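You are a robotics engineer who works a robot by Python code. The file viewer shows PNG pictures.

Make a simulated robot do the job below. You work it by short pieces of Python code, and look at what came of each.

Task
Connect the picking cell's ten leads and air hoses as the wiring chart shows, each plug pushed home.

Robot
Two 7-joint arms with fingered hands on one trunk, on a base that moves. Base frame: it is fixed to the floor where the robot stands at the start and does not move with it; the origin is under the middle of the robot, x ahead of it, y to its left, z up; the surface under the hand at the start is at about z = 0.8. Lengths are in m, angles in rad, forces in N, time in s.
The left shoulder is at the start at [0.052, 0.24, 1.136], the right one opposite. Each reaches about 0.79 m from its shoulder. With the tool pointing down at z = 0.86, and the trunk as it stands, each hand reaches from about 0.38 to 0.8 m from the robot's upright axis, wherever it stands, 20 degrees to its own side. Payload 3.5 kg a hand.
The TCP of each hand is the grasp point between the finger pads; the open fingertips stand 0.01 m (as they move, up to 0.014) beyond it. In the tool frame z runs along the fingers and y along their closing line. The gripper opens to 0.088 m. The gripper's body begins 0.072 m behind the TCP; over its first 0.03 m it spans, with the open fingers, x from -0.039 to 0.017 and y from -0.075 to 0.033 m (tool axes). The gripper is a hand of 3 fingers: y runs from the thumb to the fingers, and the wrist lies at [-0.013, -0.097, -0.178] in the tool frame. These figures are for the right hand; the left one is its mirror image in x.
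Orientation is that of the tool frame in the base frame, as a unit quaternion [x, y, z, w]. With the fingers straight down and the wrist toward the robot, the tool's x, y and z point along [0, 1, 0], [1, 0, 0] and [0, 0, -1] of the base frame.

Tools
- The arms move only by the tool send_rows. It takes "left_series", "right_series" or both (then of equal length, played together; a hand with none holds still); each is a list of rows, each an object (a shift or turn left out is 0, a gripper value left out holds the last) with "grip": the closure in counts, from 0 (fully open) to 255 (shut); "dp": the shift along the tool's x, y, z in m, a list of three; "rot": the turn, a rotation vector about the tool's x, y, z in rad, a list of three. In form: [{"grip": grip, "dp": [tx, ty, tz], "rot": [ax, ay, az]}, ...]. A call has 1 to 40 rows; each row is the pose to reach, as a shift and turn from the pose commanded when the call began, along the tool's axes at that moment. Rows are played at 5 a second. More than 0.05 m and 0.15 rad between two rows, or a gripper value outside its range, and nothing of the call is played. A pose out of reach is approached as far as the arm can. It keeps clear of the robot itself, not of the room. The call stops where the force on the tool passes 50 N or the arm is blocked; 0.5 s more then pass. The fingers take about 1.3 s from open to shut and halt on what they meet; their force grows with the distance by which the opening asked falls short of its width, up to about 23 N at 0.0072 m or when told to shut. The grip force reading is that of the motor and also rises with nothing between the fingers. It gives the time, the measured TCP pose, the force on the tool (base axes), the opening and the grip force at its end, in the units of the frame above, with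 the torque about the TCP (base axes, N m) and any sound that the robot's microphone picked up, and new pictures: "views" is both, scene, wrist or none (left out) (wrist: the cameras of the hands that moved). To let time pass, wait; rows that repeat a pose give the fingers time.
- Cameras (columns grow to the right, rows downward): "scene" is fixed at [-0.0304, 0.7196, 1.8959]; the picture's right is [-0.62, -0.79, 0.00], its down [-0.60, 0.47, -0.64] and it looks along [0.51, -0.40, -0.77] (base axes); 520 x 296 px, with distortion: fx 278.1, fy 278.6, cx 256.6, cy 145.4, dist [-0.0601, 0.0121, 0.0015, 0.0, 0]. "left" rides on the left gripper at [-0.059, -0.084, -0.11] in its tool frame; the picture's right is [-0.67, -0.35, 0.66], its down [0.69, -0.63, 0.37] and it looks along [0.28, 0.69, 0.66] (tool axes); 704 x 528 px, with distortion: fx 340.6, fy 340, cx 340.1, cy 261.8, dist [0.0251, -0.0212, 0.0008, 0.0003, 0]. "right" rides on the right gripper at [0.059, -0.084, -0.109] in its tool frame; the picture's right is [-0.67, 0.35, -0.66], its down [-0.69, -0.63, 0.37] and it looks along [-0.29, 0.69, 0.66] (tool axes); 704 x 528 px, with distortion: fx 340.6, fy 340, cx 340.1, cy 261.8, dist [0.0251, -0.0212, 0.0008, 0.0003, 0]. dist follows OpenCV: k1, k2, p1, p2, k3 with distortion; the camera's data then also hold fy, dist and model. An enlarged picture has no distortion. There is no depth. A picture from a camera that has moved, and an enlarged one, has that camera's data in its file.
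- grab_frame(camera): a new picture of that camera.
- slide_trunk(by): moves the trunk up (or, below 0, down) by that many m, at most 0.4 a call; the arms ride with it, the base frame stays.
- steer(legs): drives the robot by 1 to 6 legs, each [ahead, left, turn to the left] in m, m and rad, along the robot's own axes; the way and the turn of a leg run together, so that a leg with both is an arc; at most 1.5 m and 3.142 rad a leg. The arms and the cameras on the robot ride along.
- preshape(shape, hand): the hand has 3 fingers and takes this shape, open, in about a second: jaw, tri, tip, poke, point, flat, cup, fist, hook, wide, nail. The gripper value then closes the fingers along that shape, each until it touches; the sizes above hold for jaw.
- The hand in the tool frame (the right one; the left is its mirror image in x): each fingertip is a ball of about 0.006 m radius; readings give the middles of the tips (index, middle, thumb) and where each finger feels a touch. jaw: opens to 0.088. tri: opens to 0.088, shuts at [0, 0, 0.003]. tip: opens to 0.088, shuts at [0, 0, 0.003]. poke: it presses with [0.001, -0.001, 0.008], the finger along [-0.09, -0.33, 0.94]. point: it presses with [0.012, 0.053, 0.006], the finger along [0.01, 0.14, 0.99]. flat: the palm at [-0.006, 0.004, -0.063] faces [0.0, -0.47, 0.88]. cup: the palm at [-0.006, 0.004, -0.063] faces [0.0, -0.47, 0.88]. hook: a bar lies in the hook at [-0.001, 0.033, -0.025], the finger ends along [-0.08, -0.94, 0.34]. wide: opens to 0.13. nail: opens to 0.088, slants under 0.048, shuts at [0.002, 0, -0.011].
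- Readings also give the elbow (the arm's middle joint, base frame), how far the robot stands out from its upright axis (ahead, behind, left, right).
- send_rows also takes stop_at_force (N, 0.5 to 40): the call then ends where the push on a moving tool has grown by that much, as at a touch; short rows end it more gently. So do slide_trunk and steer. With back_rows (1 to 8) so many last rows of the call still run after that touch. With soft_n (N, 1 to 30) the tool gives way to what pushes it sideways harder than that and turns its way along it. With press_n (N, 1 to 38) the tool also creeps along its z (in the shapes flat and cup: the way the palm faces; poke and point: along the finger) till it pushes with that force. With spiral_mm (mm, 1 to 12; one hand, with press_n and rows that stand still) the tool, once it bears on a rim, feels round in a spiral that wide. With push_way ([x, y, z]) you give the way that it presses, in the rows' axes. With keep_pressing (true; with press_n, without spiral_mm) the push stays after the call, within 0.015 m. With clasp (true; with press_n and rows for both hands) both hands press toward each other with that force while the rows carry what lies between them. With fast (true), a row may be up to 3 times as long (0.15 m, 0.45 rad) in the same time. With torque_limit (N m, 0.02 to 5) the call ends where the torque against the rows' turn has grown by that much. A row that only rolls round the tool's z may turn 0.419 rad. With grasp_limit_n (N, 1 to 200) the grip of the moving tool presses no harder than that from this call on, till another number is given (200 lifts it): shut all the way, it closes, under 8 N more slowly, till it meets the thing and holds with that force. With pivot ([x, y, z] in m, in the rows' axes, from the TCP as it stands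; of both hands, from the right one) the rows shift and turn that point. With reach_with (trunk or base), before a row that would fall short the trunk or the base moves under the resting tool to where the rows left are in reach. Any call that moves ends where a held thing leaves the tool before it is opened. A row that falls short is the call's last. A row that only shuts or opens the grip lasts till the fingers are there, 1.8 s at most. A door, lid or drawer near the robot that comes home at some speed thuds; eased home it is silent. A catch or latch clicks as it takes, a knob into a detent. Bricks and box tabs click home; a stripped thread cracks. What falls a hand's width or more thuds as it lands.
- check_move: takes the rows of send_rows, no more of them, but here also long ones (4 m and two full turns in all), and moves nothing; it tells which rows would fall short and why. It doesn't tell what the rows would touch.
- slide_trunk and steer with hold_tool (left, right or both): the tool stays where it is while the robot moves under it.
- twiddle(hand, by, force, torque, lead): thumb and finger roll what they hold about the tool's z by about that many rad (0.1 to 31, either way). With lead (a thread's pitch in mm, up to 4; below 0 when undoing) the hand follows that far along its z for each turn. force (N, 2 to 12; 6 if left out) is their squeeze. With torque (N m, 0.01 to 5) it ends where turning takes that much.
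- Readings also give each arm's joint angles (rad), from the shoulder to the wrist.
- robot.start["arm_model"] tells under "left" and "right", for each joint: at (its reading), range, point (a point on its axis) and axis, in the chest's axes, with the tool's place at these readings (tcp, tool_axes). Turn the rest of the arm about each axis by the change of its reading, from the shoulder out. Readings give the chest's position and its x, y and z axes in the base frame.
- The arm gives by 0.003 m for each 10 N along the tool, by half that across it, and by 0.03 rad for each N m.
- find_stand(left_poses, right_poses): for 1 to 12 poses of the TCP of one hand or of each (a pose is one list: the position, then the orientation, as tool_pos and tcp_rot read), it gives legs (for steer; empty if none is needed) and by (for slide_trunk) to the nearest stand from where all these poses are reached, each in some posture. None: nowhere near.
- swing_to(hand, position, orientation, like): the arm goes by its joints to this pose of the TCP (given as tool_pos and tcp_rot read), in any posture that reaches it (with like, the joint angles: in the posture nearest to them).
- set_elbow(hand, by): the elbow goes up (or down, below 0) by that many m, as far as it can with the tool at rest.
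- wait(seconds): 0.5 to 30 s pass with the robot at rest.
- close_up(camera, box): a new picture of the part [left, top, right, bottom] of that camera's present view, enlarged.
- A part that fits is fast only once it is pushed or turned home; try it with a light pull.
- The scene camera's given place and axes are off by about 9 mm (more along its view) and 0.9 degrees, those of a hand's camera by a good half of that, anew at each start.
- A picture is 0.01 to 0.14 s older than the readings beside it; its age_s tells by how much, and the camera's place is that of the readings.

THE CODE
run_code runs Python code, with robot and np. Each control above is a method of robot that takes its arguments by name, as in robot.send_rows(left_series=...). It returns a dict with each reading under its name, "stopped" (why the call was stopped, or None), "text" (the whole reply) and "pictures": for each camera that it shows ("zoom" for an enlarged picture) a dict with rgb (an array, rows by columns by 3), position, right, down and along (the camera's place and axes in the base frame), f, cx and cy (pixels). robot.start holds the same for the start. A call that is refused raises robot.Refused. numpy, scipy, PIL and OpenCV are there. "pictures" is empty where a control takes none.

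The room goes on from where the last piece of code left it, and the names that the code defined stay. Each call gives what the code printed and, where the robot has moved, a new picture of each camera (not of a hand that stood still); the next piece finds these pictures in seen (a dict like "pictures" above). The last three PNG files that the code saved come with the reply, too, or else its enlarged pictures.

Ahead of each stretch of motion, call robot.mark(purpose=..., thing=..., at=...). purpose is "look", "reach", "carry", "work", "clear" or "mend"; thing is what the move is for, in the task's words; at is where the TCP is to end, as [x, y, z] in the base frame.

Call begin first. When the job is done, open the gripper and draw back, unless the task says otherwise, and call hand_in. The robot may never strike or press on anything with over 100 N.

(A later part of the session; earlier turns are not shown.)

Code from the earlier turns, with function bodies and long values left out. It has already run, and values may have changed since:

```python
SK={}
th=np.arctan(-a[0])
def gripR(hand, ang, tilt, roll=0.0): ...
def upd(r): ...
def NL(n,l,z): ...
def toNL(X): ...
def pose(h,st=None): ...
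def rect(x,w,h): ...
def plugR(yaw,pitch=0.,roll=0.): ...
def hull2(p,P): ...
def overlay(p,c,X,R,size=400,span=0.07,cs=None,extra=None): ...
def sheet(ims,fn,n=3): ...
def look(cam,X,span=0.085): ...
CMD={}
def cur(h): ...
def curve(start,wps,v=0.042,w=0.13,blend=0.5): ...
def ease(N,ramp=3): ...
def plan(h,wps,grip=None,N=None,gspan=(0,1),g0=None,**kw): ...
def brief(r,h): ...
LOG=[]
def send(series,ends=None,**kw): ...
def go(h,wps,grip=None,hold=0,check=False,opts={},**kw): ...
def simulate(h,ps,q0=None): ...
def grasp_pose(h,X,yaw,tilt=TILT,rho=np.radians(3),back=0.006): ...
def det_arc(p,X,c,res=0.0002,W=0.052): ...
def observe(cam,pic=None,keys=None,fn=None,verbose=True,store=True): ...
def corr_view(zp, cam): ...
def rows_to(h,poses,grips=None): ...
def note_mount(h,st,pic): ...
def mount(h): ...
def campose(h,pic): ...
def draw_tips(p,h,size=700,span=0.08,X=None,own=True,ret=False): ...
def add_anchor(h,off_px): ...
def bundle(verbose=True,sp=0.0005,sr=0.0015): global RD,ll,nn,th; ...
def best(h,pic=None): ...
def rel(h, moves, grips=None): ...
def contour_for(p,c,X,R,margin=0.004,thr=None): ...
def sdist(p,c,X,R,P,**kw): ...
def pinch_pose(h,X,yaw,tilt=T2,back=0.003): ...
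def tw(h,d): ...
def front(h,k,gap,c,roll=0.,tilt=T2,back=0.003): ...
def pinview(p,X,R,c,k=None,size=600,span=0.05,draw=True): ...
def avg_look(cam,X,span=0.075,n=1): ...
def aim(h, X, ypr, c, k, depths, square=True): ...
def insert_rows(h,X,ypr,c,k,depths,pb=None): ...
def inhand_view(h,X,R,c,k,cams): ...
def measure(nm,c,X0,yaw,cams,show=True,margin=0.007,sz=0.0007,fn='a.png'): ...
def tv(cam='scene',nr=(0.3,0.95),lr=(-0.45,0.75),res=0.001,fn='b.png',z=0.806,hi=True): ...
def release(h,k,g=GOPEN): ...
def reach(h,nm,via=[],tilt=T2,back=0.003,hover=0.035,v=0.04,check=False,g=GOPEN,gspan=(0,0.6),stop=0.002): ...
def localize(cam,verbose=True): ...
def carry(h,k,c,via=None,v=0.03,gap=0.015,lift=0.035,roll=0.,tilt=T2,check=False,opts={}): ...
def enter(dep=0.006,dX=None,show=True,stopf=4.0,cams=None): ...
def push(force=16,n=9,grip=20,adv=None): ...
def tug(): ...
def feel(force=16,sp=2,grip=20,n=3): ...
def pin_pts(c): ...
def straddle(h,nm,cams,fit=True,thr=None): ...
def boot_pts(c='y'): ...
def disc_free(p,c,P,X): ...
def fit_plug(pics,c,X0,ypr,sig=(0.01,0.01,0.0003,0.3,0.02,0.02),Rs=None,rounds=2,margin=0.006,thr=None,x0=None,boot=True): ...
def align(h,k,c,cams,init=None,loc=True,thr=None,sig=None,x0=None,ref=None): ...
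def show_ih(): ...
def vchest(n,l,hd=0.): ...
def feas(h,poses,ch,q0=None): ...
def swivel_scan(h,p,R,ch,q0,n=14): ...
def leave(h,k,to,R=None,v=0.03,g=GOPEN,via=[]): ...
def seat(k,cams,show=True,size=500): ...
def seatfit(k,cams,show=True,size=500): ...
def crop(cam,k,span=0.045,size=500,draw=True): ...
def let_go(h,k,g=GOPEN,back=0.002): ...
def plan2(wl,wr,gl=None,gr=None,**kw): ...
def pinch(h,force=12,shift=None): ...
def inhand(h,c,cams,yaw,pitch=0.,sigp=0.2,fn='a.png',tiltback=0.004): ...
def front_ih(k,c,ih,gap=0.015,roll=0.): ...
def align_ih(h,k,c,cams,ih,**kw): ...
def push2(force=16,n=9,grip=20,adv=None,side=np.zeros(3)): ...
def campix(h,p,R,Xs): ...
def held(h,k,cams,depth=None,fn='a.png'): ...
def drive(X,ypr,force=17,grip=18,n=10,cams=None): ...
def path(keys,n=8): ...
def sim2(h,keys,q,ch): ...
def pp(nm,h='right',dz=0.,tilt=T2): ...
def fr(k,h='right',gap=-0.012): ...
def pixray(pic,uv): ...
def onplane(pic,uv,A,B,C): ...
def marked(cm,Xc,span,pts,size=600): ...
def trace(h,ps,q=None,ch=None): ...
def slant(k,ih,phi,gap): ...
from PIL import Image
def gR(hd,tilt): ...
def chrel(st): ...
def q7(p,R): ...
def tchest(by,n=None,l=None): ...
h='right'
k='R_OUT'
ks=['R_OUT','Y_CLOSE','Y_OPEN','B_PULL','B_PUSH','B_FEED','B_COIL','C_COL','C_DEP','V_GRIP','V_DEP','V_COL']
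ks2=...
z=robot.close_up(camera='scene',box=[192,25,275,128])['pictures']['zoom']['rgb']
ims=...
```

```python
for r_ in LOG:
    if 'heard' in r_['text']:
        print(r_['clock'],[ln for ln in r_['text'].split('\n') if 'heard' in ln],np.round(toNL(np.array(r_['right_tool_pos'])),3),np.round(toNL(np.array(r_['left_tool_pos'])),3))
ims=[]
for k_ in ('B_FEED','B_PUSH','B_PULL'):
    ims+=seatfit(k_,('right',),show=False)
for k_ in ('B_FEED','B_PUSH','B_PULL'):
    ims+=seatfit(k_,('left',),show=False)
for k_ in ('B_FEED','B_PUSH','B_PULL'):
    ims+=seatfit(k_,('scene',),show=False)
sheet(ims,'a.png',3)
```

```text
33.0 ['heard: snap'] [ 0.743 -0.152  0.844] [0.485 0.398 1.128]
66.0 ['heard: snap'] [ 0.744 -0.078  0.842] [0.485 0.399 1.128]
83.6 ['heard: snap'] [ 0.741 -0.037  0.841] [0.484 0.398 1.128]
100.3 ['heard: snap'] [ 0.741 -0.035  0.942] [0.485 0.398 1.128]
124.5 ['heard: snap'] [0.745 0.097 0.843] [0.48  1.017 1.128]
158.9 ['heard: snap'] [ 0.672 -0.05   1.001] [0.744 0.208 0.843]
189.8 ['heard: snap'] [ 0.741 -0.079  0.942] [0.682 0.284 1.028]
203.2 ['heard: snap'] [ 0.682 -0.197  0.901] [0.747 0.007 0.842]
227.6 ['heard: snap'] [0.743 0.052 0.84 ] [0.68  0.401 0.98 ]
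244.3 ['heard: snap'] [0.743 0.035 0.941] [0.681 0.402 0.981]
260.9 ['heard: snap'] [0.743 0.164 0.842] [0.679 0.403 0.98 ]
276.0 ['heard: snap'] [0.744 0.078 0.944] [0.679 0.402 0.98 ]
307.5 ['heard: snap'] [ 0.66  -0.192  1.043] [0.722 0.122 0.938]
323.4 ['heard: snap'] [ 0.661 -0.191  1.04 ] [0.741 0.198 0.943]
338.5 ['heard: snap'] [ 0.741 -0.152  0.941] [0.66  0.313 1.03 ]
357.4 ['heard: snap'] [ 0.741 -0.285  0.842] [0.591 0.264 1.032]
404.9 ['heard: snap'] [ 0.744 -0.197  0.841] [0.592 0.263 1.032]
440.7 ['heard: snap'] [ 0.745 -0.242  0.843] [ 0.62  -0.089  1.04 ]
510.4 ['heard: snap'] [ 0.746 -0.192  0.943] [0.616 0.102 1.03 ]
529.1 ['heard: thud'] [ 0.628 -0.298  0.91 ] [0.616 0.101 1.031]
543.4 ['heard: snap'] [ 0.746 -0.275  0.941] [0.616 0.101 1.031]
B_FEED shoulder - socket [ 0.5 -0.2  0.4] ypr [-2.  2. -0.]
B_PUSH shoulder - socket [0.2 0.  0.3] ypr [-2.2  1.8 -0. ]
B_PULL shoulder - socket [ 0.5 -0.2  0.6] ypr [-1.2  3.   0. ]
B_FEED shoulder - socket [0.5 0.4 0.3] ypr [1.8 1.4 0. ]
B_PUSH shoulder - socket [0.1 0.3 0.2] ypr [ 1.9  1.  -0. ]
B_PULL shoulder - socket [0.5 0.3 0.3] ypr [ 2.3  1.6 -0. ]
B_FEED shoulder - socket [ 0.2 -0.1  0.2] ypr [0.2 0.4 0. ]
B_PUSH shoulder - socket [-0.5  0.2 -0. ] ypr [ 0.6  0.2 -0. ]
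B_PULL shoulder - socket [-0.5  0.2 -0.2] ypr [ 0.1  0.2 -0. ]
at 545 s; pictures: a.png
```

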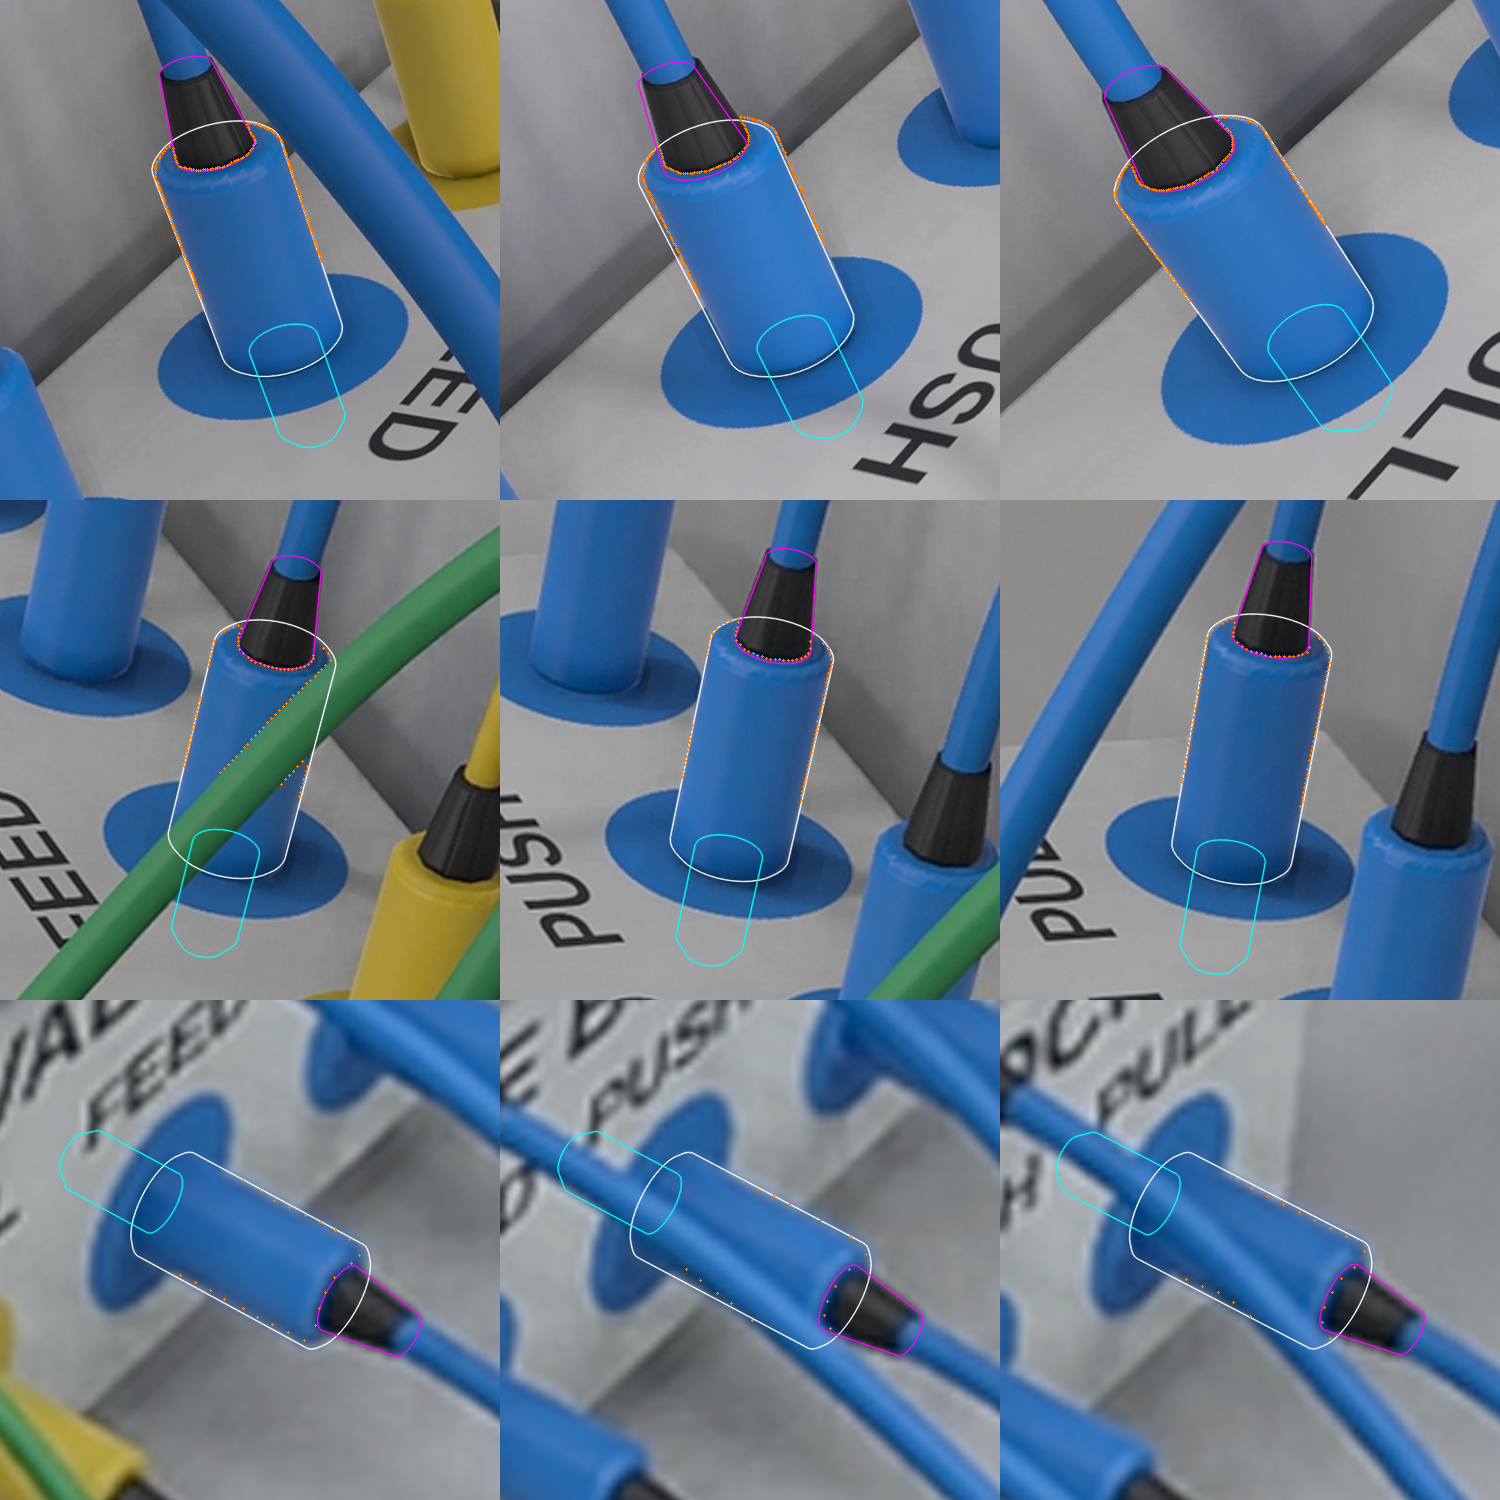

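```python
CMD.pop('left',None); CMD.pop('right',None)
pr,Rr=NL(0.55,-0.35,1.07),gR(-5,35); pl_,Rl_=NL(0.52,0.28,1.09),gripR('left',th+np.radians(5),np.radians(35))
wr=[(NL(0.695,-0.285,1.0),pose('right')[1]),(pr,Rr)]; wl=[(pl_,Rl_)]
ser,ends,pls,prs=plan2(wl,wr,gl=0,gr=0,v=0.035,gspan=(0.35,1))
print(len(ser['left']),robot.check_move(left_series=ser['left'],right_series=ser['right'])['text'])
trace('left',pls); trace('right',prs)
robot.mark(purpose='clear',thing='both hands from the wired picking cell',at=[float(v) for v in pr])
r=send(ser,ends)
r=upd(robot.wait(seconds=1.0)); print([ln for ln in r['text'].split('\n') if 'heard' in ln], r['left_width'], r['right_width'])
tv(lr=(-0.45,0.45),nr=(0.3,0.85),res=0.0006)
z=robot.close_up(camera='scene',box=[185,72,335,192])['pictures']['zoom']['rgb']; Image.fromarray(z).resize((1350,1080),Image.LANCZOS).save('a.png')
```

```text
9 every row is in reach
left fingertips at the last pose, as now bent (base frame): [[0.444, 0.383, 1.087], [0.419, 0.396, 1.127], [0.431, 0.416, 1.088]]
right fingertips at the last pose, as now bent (base frame): [[0.615, -0.187, 1.068], [0.601, -0.21, 1.108], [0.621, -0.221, 1.069]]
left q [1.14, 1.9, -1.01, 2.05, 2.5, -0.78, -1.25] elbow [0.15, 0.47, 1.27] q4 1.96..2.08 zmin 1.19 emax 0.0002
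right q [0.94, 1.71, -0.74, 2.01, 2.25, -0.82, -1.02] elbow [0.2, -0.57, 1.23] q4 1.26..2.01 zmin 1.11 emax 0.0002
left t 547.7 stop None NL [0.5203 0.2794 1.091 ] F [ 0.  -0.7  0.2] w 0.0776 gf 0.0 elbow [0.15 0.48 1.27] q [ 1.11  1.9  -0.97  2.06  2.49 -0.77 -1.25]
   > left joints allow a turn about the tool's z of: [3.665, -0.524]
   > right joints allow a turn about the tool's z of: [0.349, -3.665]
   err [ 0.3 -0.6  1. ] [ 2.2 -1.4 -0.7]
right t 547.7 stop None NL [ 0.5487 -0.35    1.0689] F [-0.1  0.1  0. ] w 0.0796 gf 0.1 elbow [ 0.2  -0.57  1.23] q [ 0.91  1.71 -0.72  2.01  2.26 -0.82 -1.03]
   > left joints allow a turn about the tool's z of: [3.665, -0.524]
   > right joints allow a turn about the tool's z of: [0.349, -3.665]
   err [-1.3  0.  -1.1] [ 1.9 -0.6  0.2]
[] 0.0779 0.0791
at 556 s; pictures: scene, right, left, b.png, a.png
```

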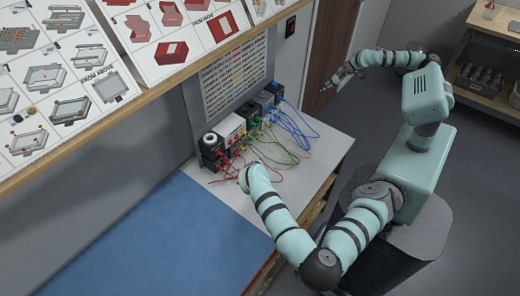

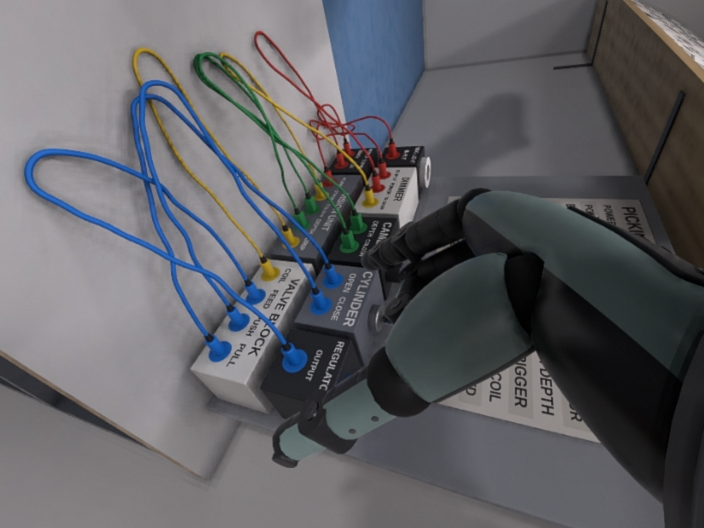

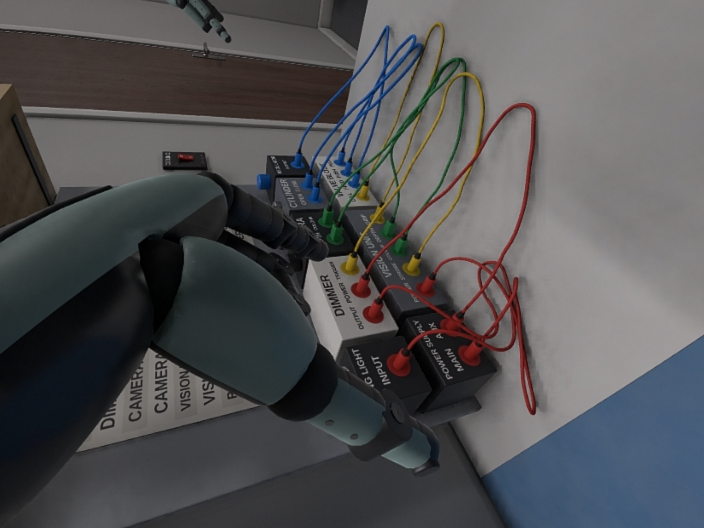

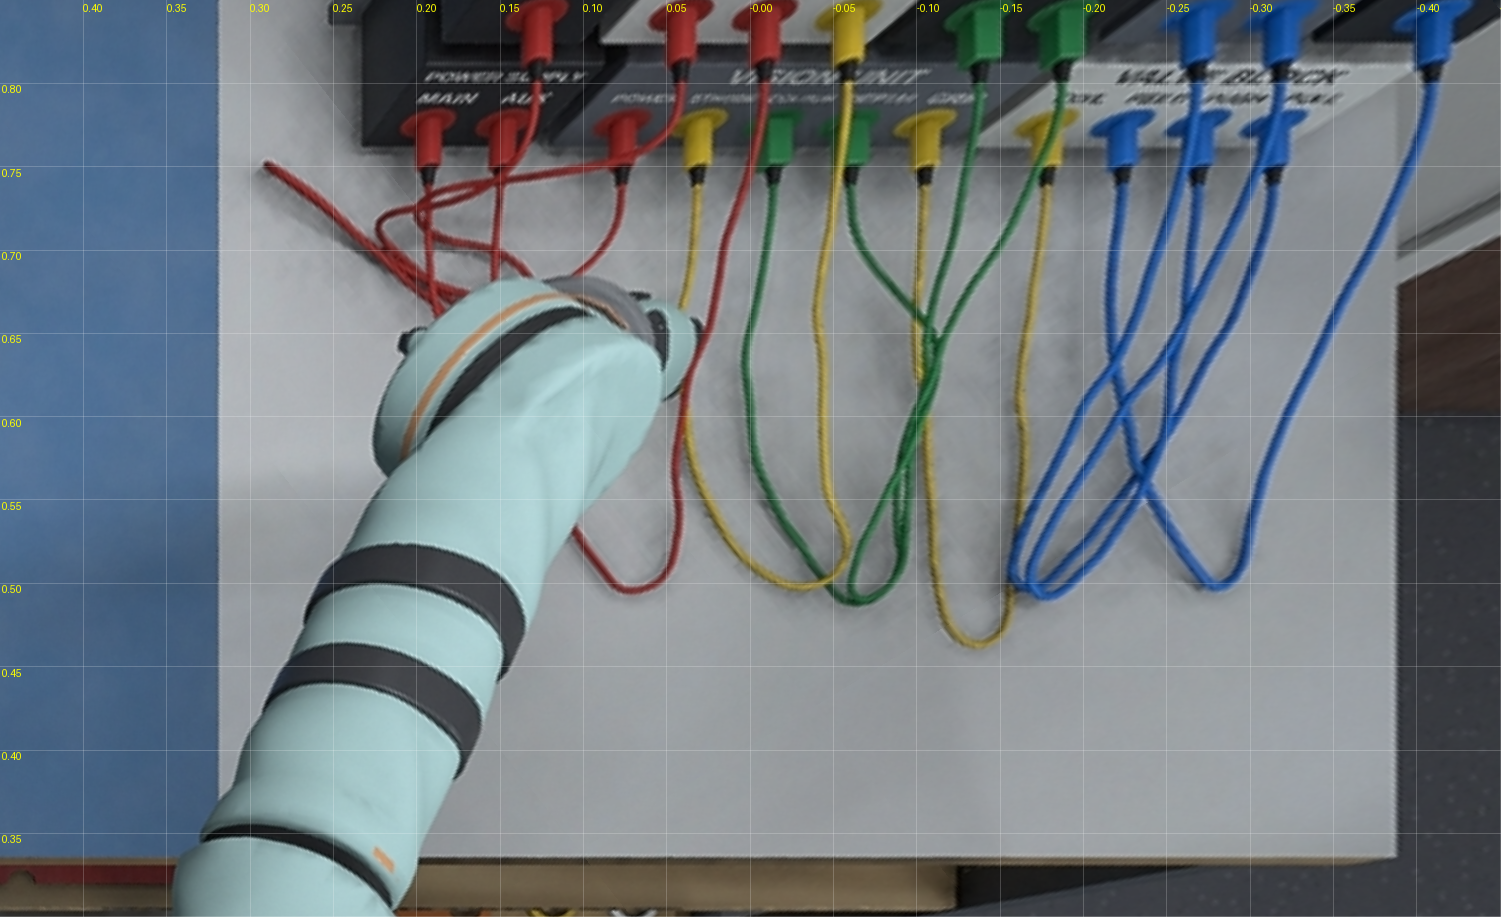

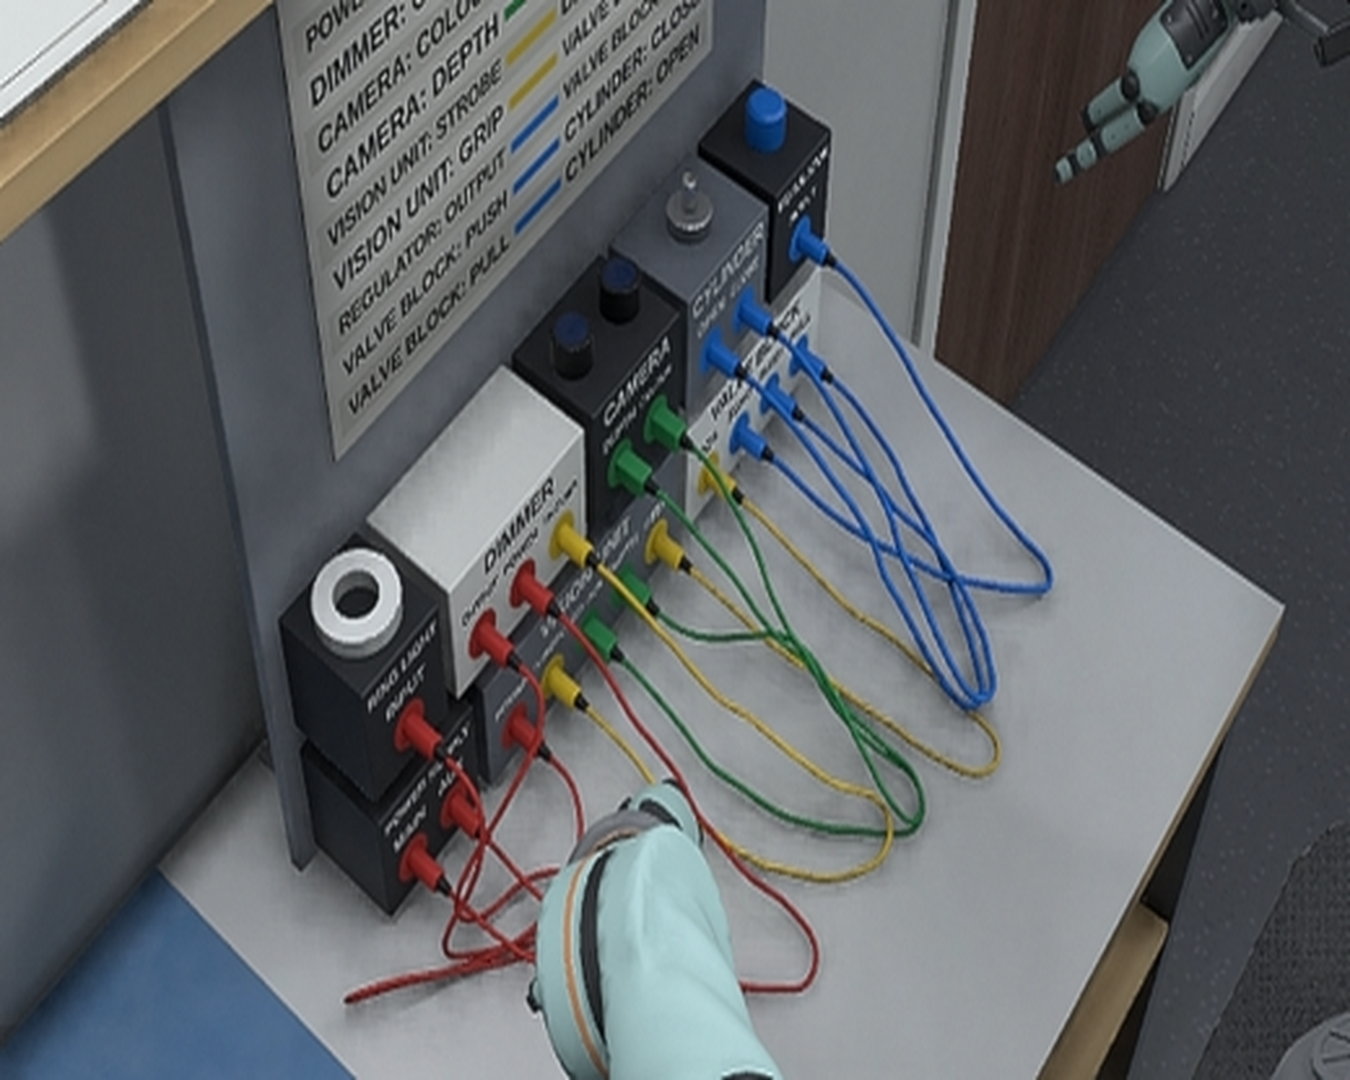

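```python
z=robot.close_up(camera='right',box=[100,30,400,255])['pictures']['zoom']['rgb']; Image.fromarray((255*(z/255.)**0.75).astype(np.uint8)).resize((1408,1056),Image.LANCZOS).save('a.png')
z=robot.close_up(camera='left',box=[310,230,570,425])['pictures']['zoom']['rgb']; Image.fromarray((255*(z/255.)**0.7).astype(np.uint8)).resize((1408,1056),Image.LANCZOS).save('b.png')
z=robot.close_up(camera='left',box=[270,15,510,195])['pictures']['zoom']['rgb']; Image.fromarray((255*(z/255.)**0.7).astype(np.uint8)).resize((1408,1056),Image.LANCZOS).save('c.png')
```

```text
at 561 s; pictures: a.png, b.png, c.png
```

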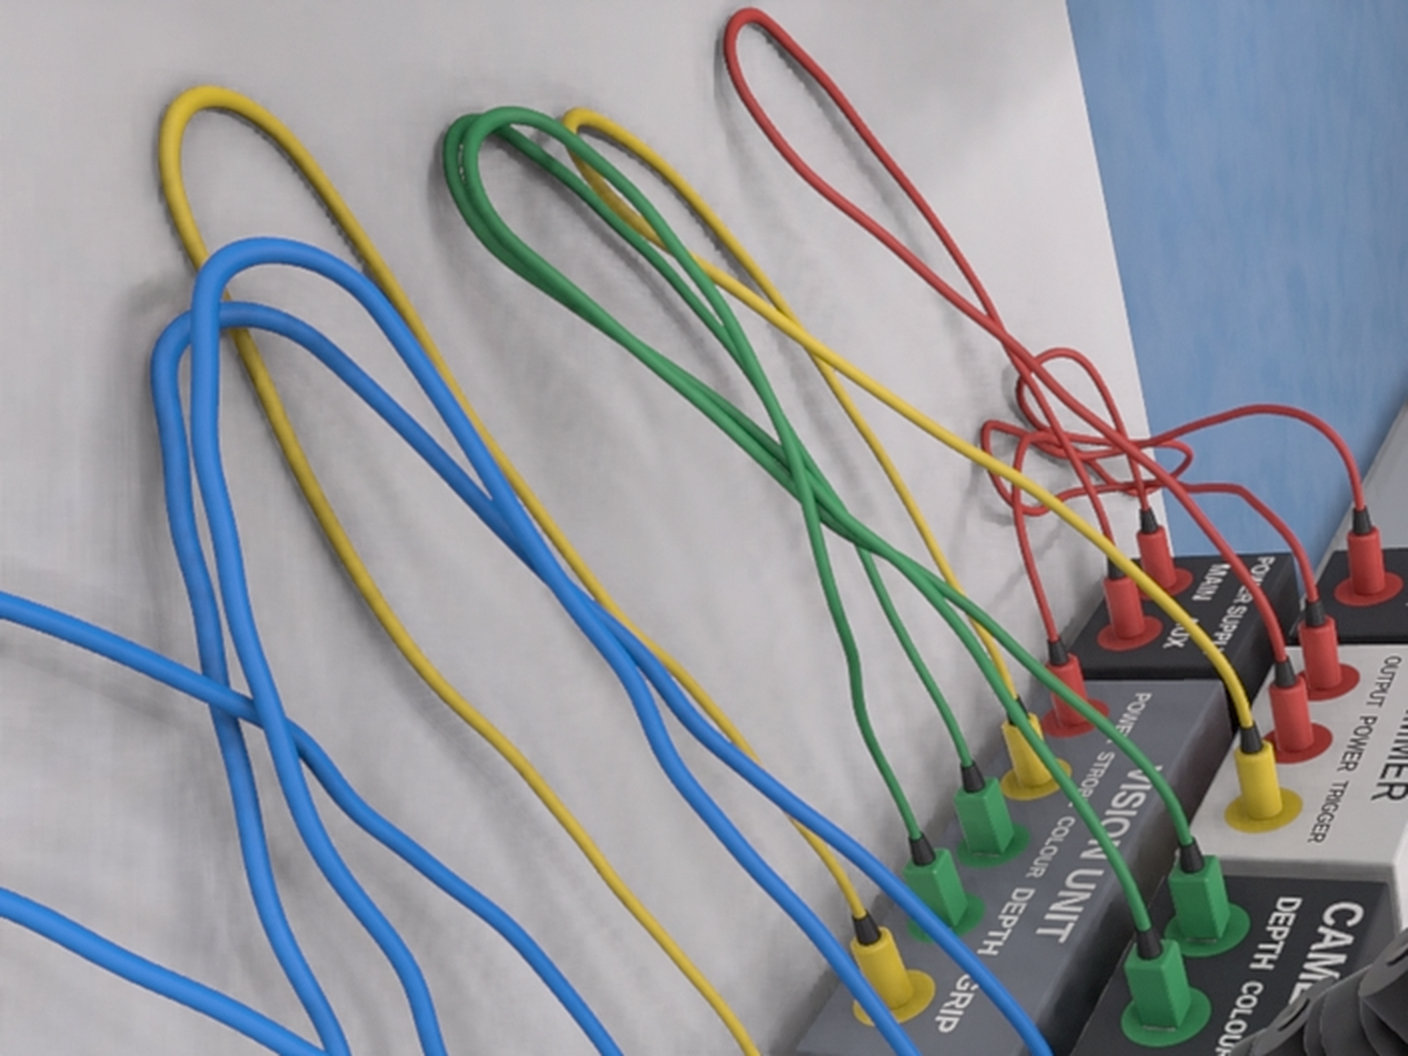

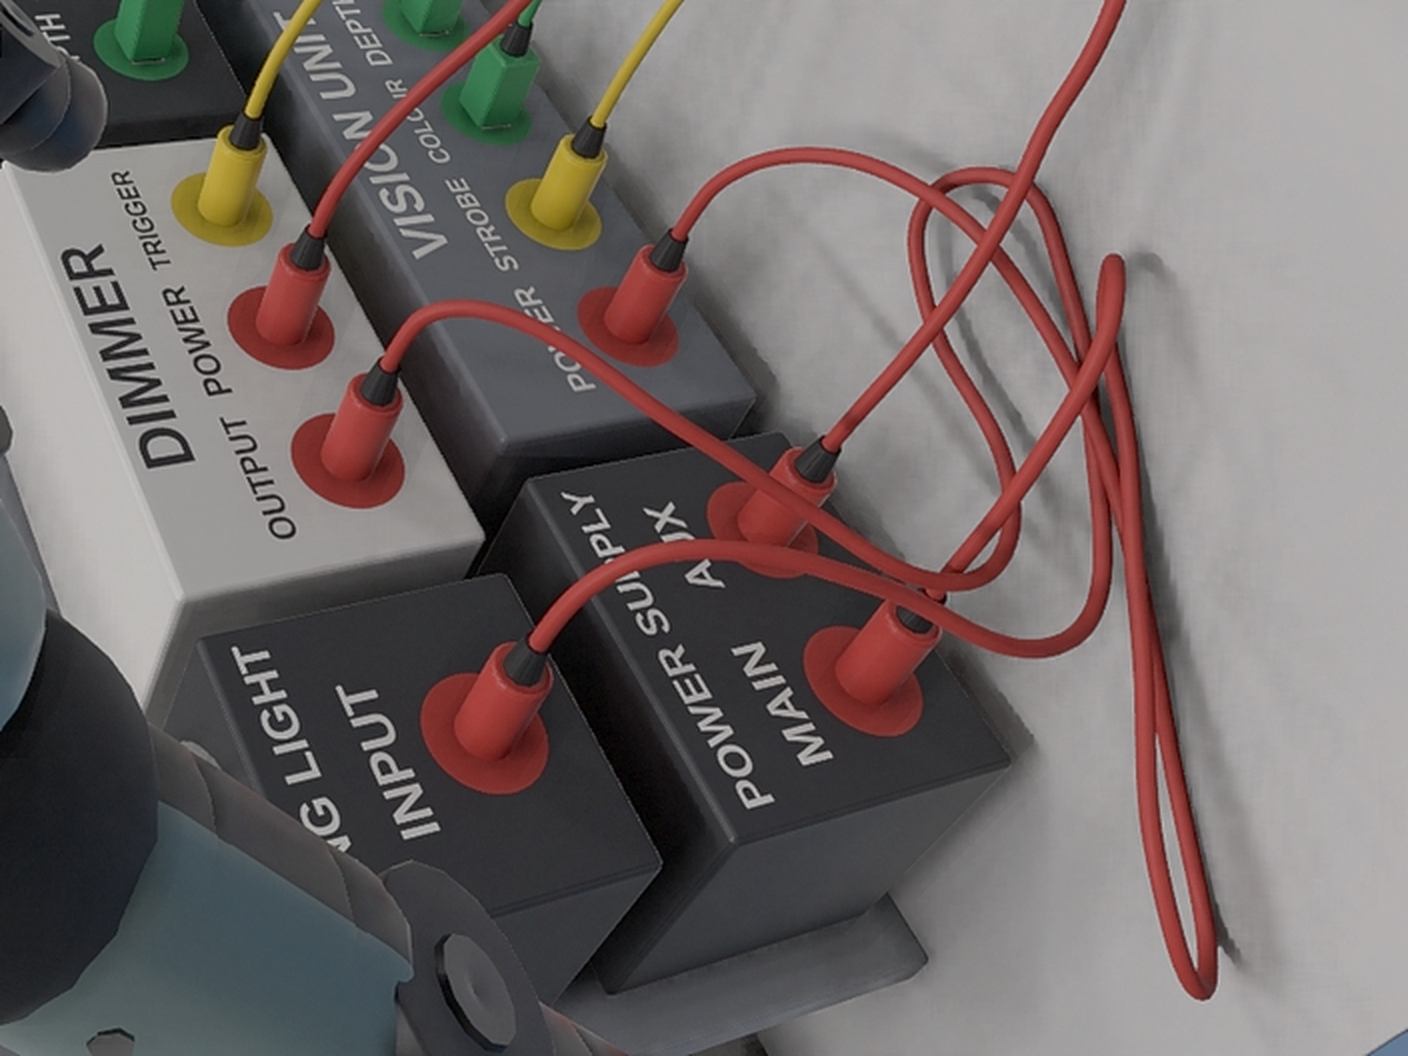

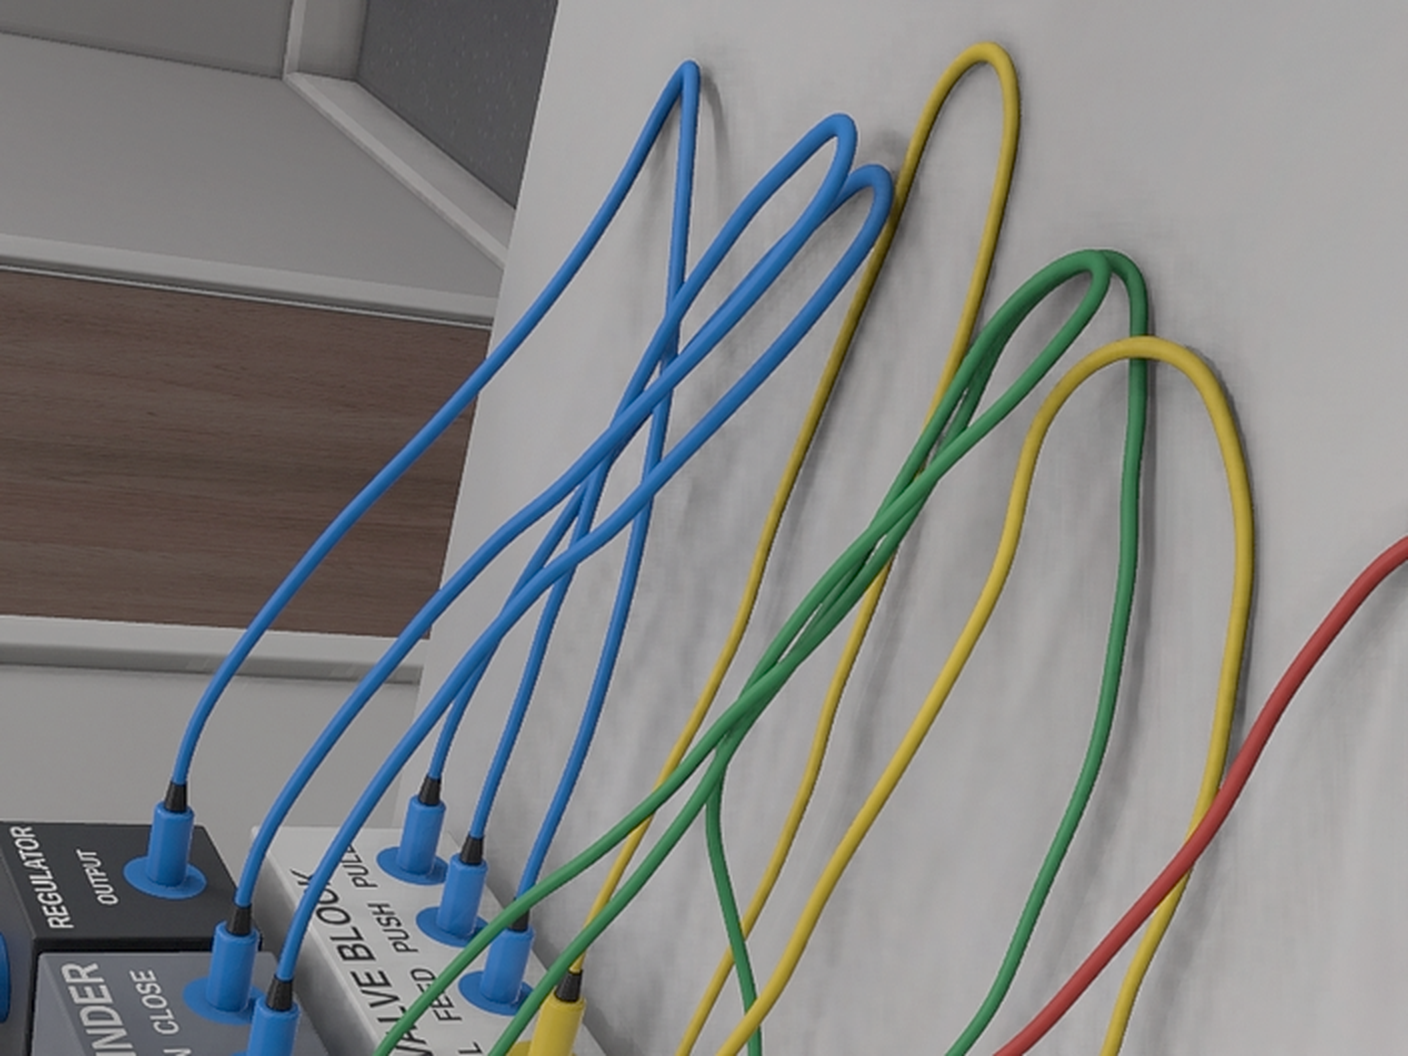

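```python
def zz(cam,box,fn,g=0.6):
    z=robot.close_up(camera=cam,box=box)['pictures']['zoom']['rgb']; w=box[2]-box[0]; hgt=box[3]-box[1]
    Image.fromarray((255*(z/255.)**g).astype(np.uint8)).resize((1300,int(1300*hgt/w)),Image.LANCZOS).save(fn)
zz('left',[365,95,455,185],'a.png')
zz('right',[225,95,335,190],'b.png')
zz('scene',[250,120,295,168],'c.png')
```

```text
at 566 s; pictures: a.png, b.png, c.png
```

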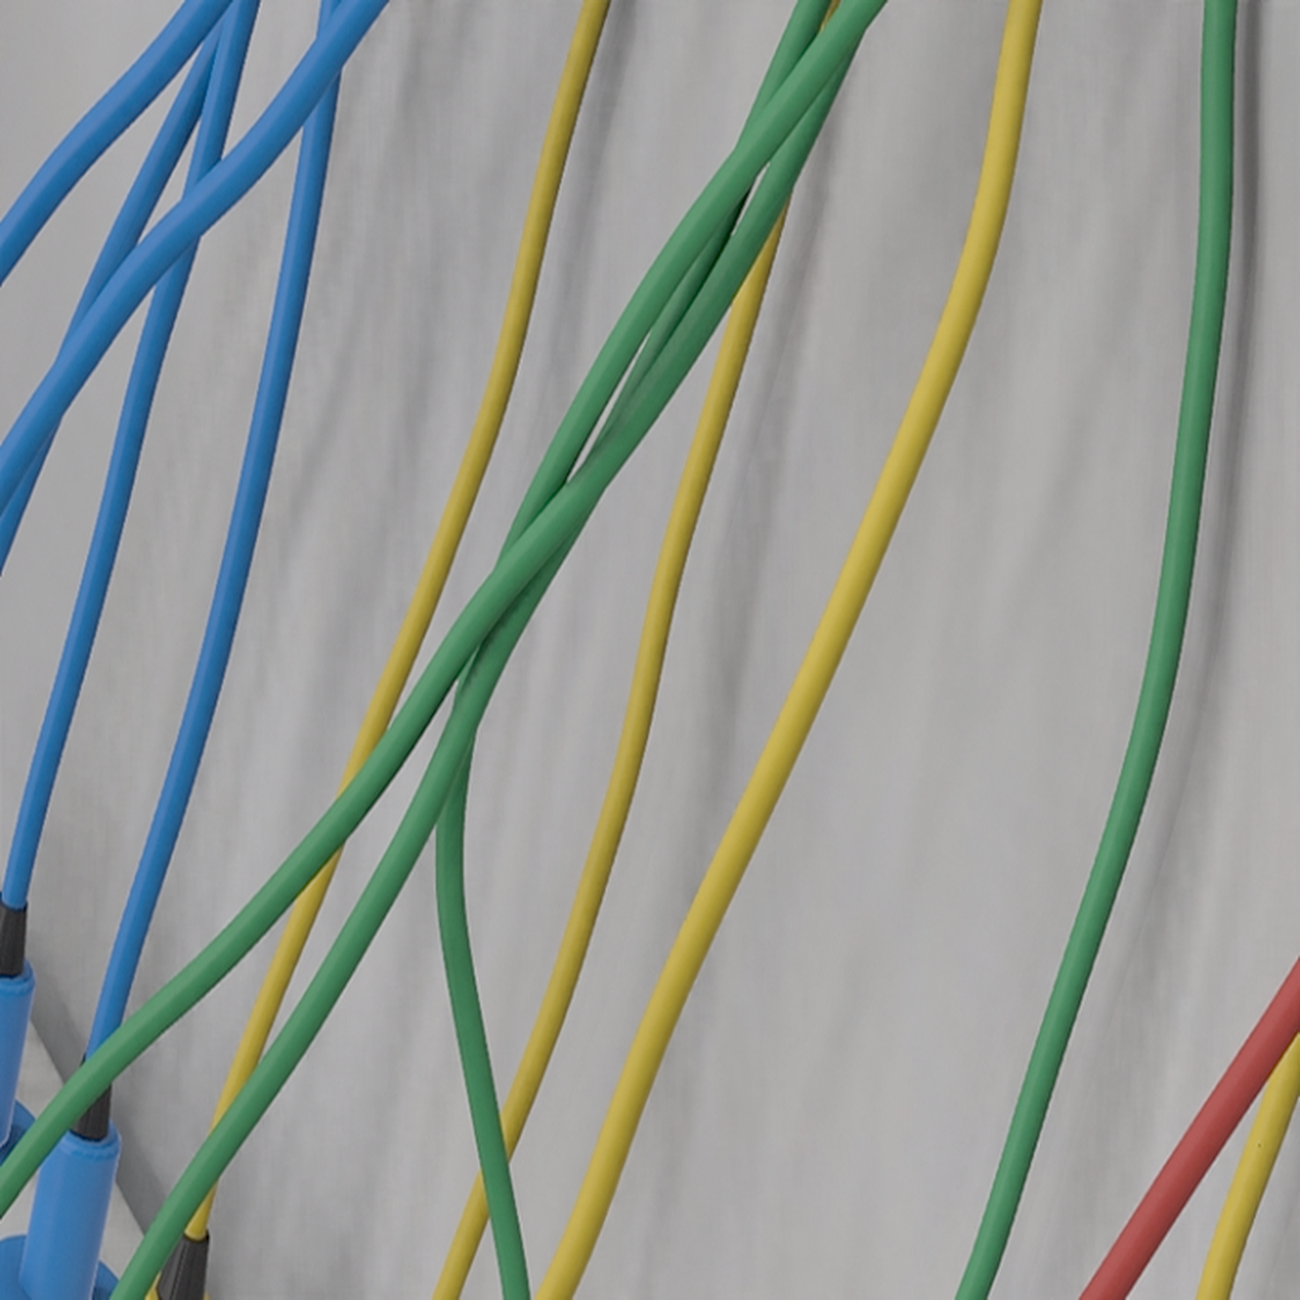

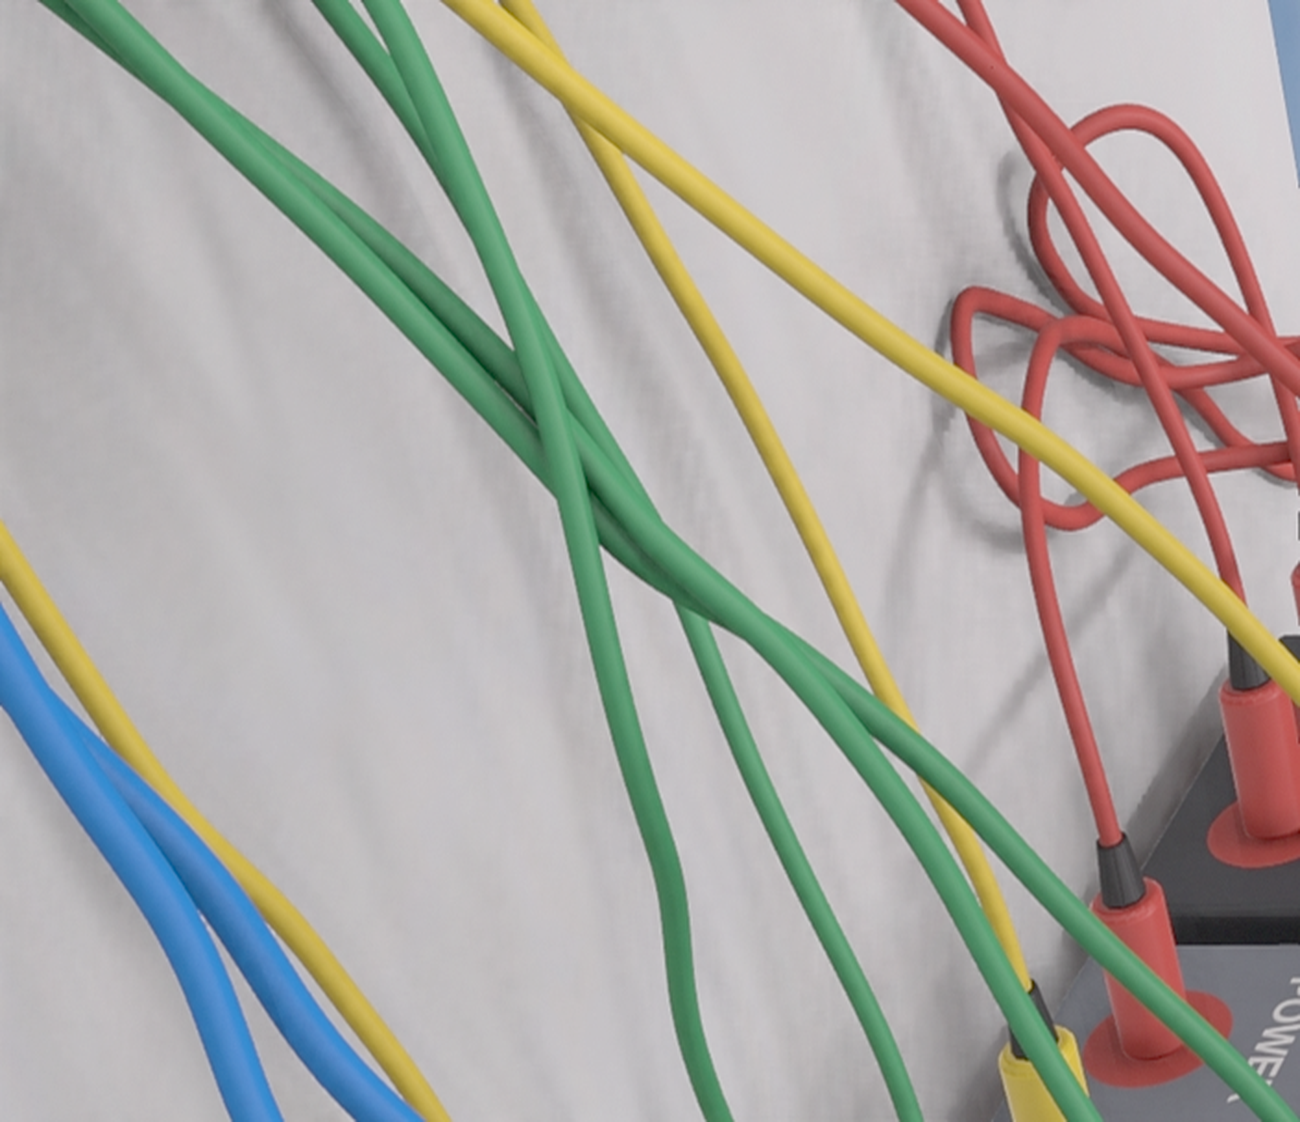

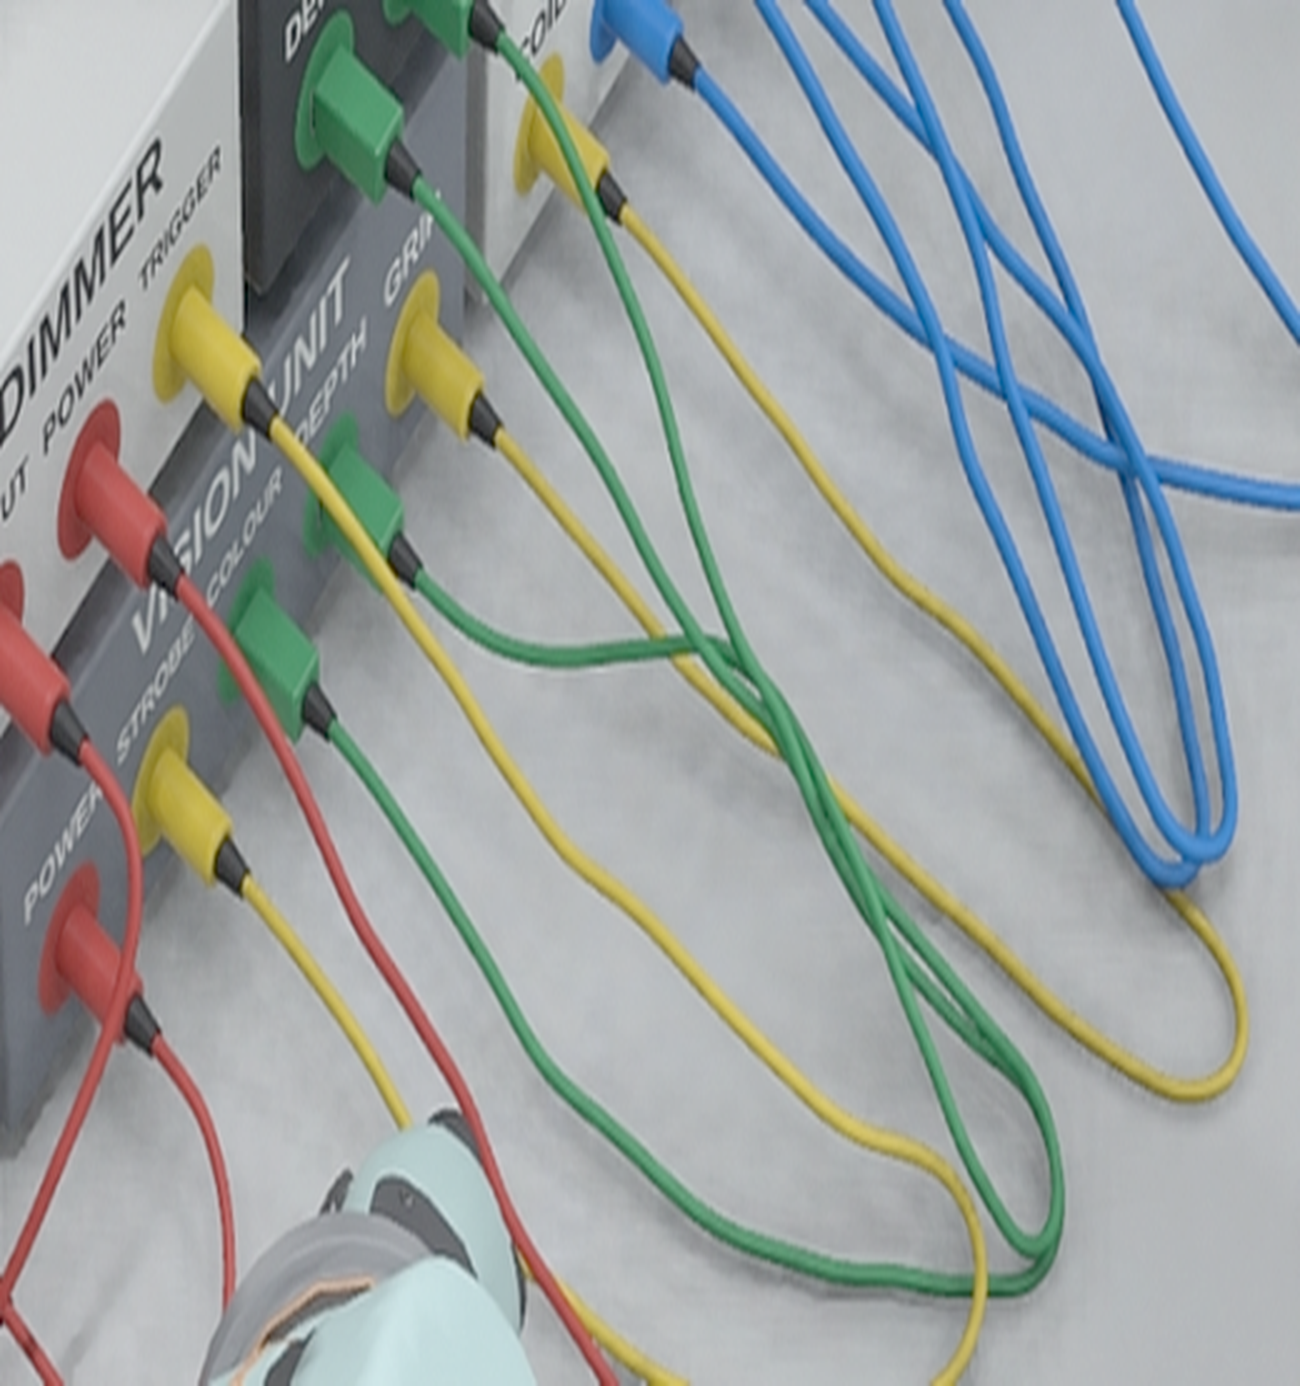

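Request:
hand_in()

```text
Handed in.
```

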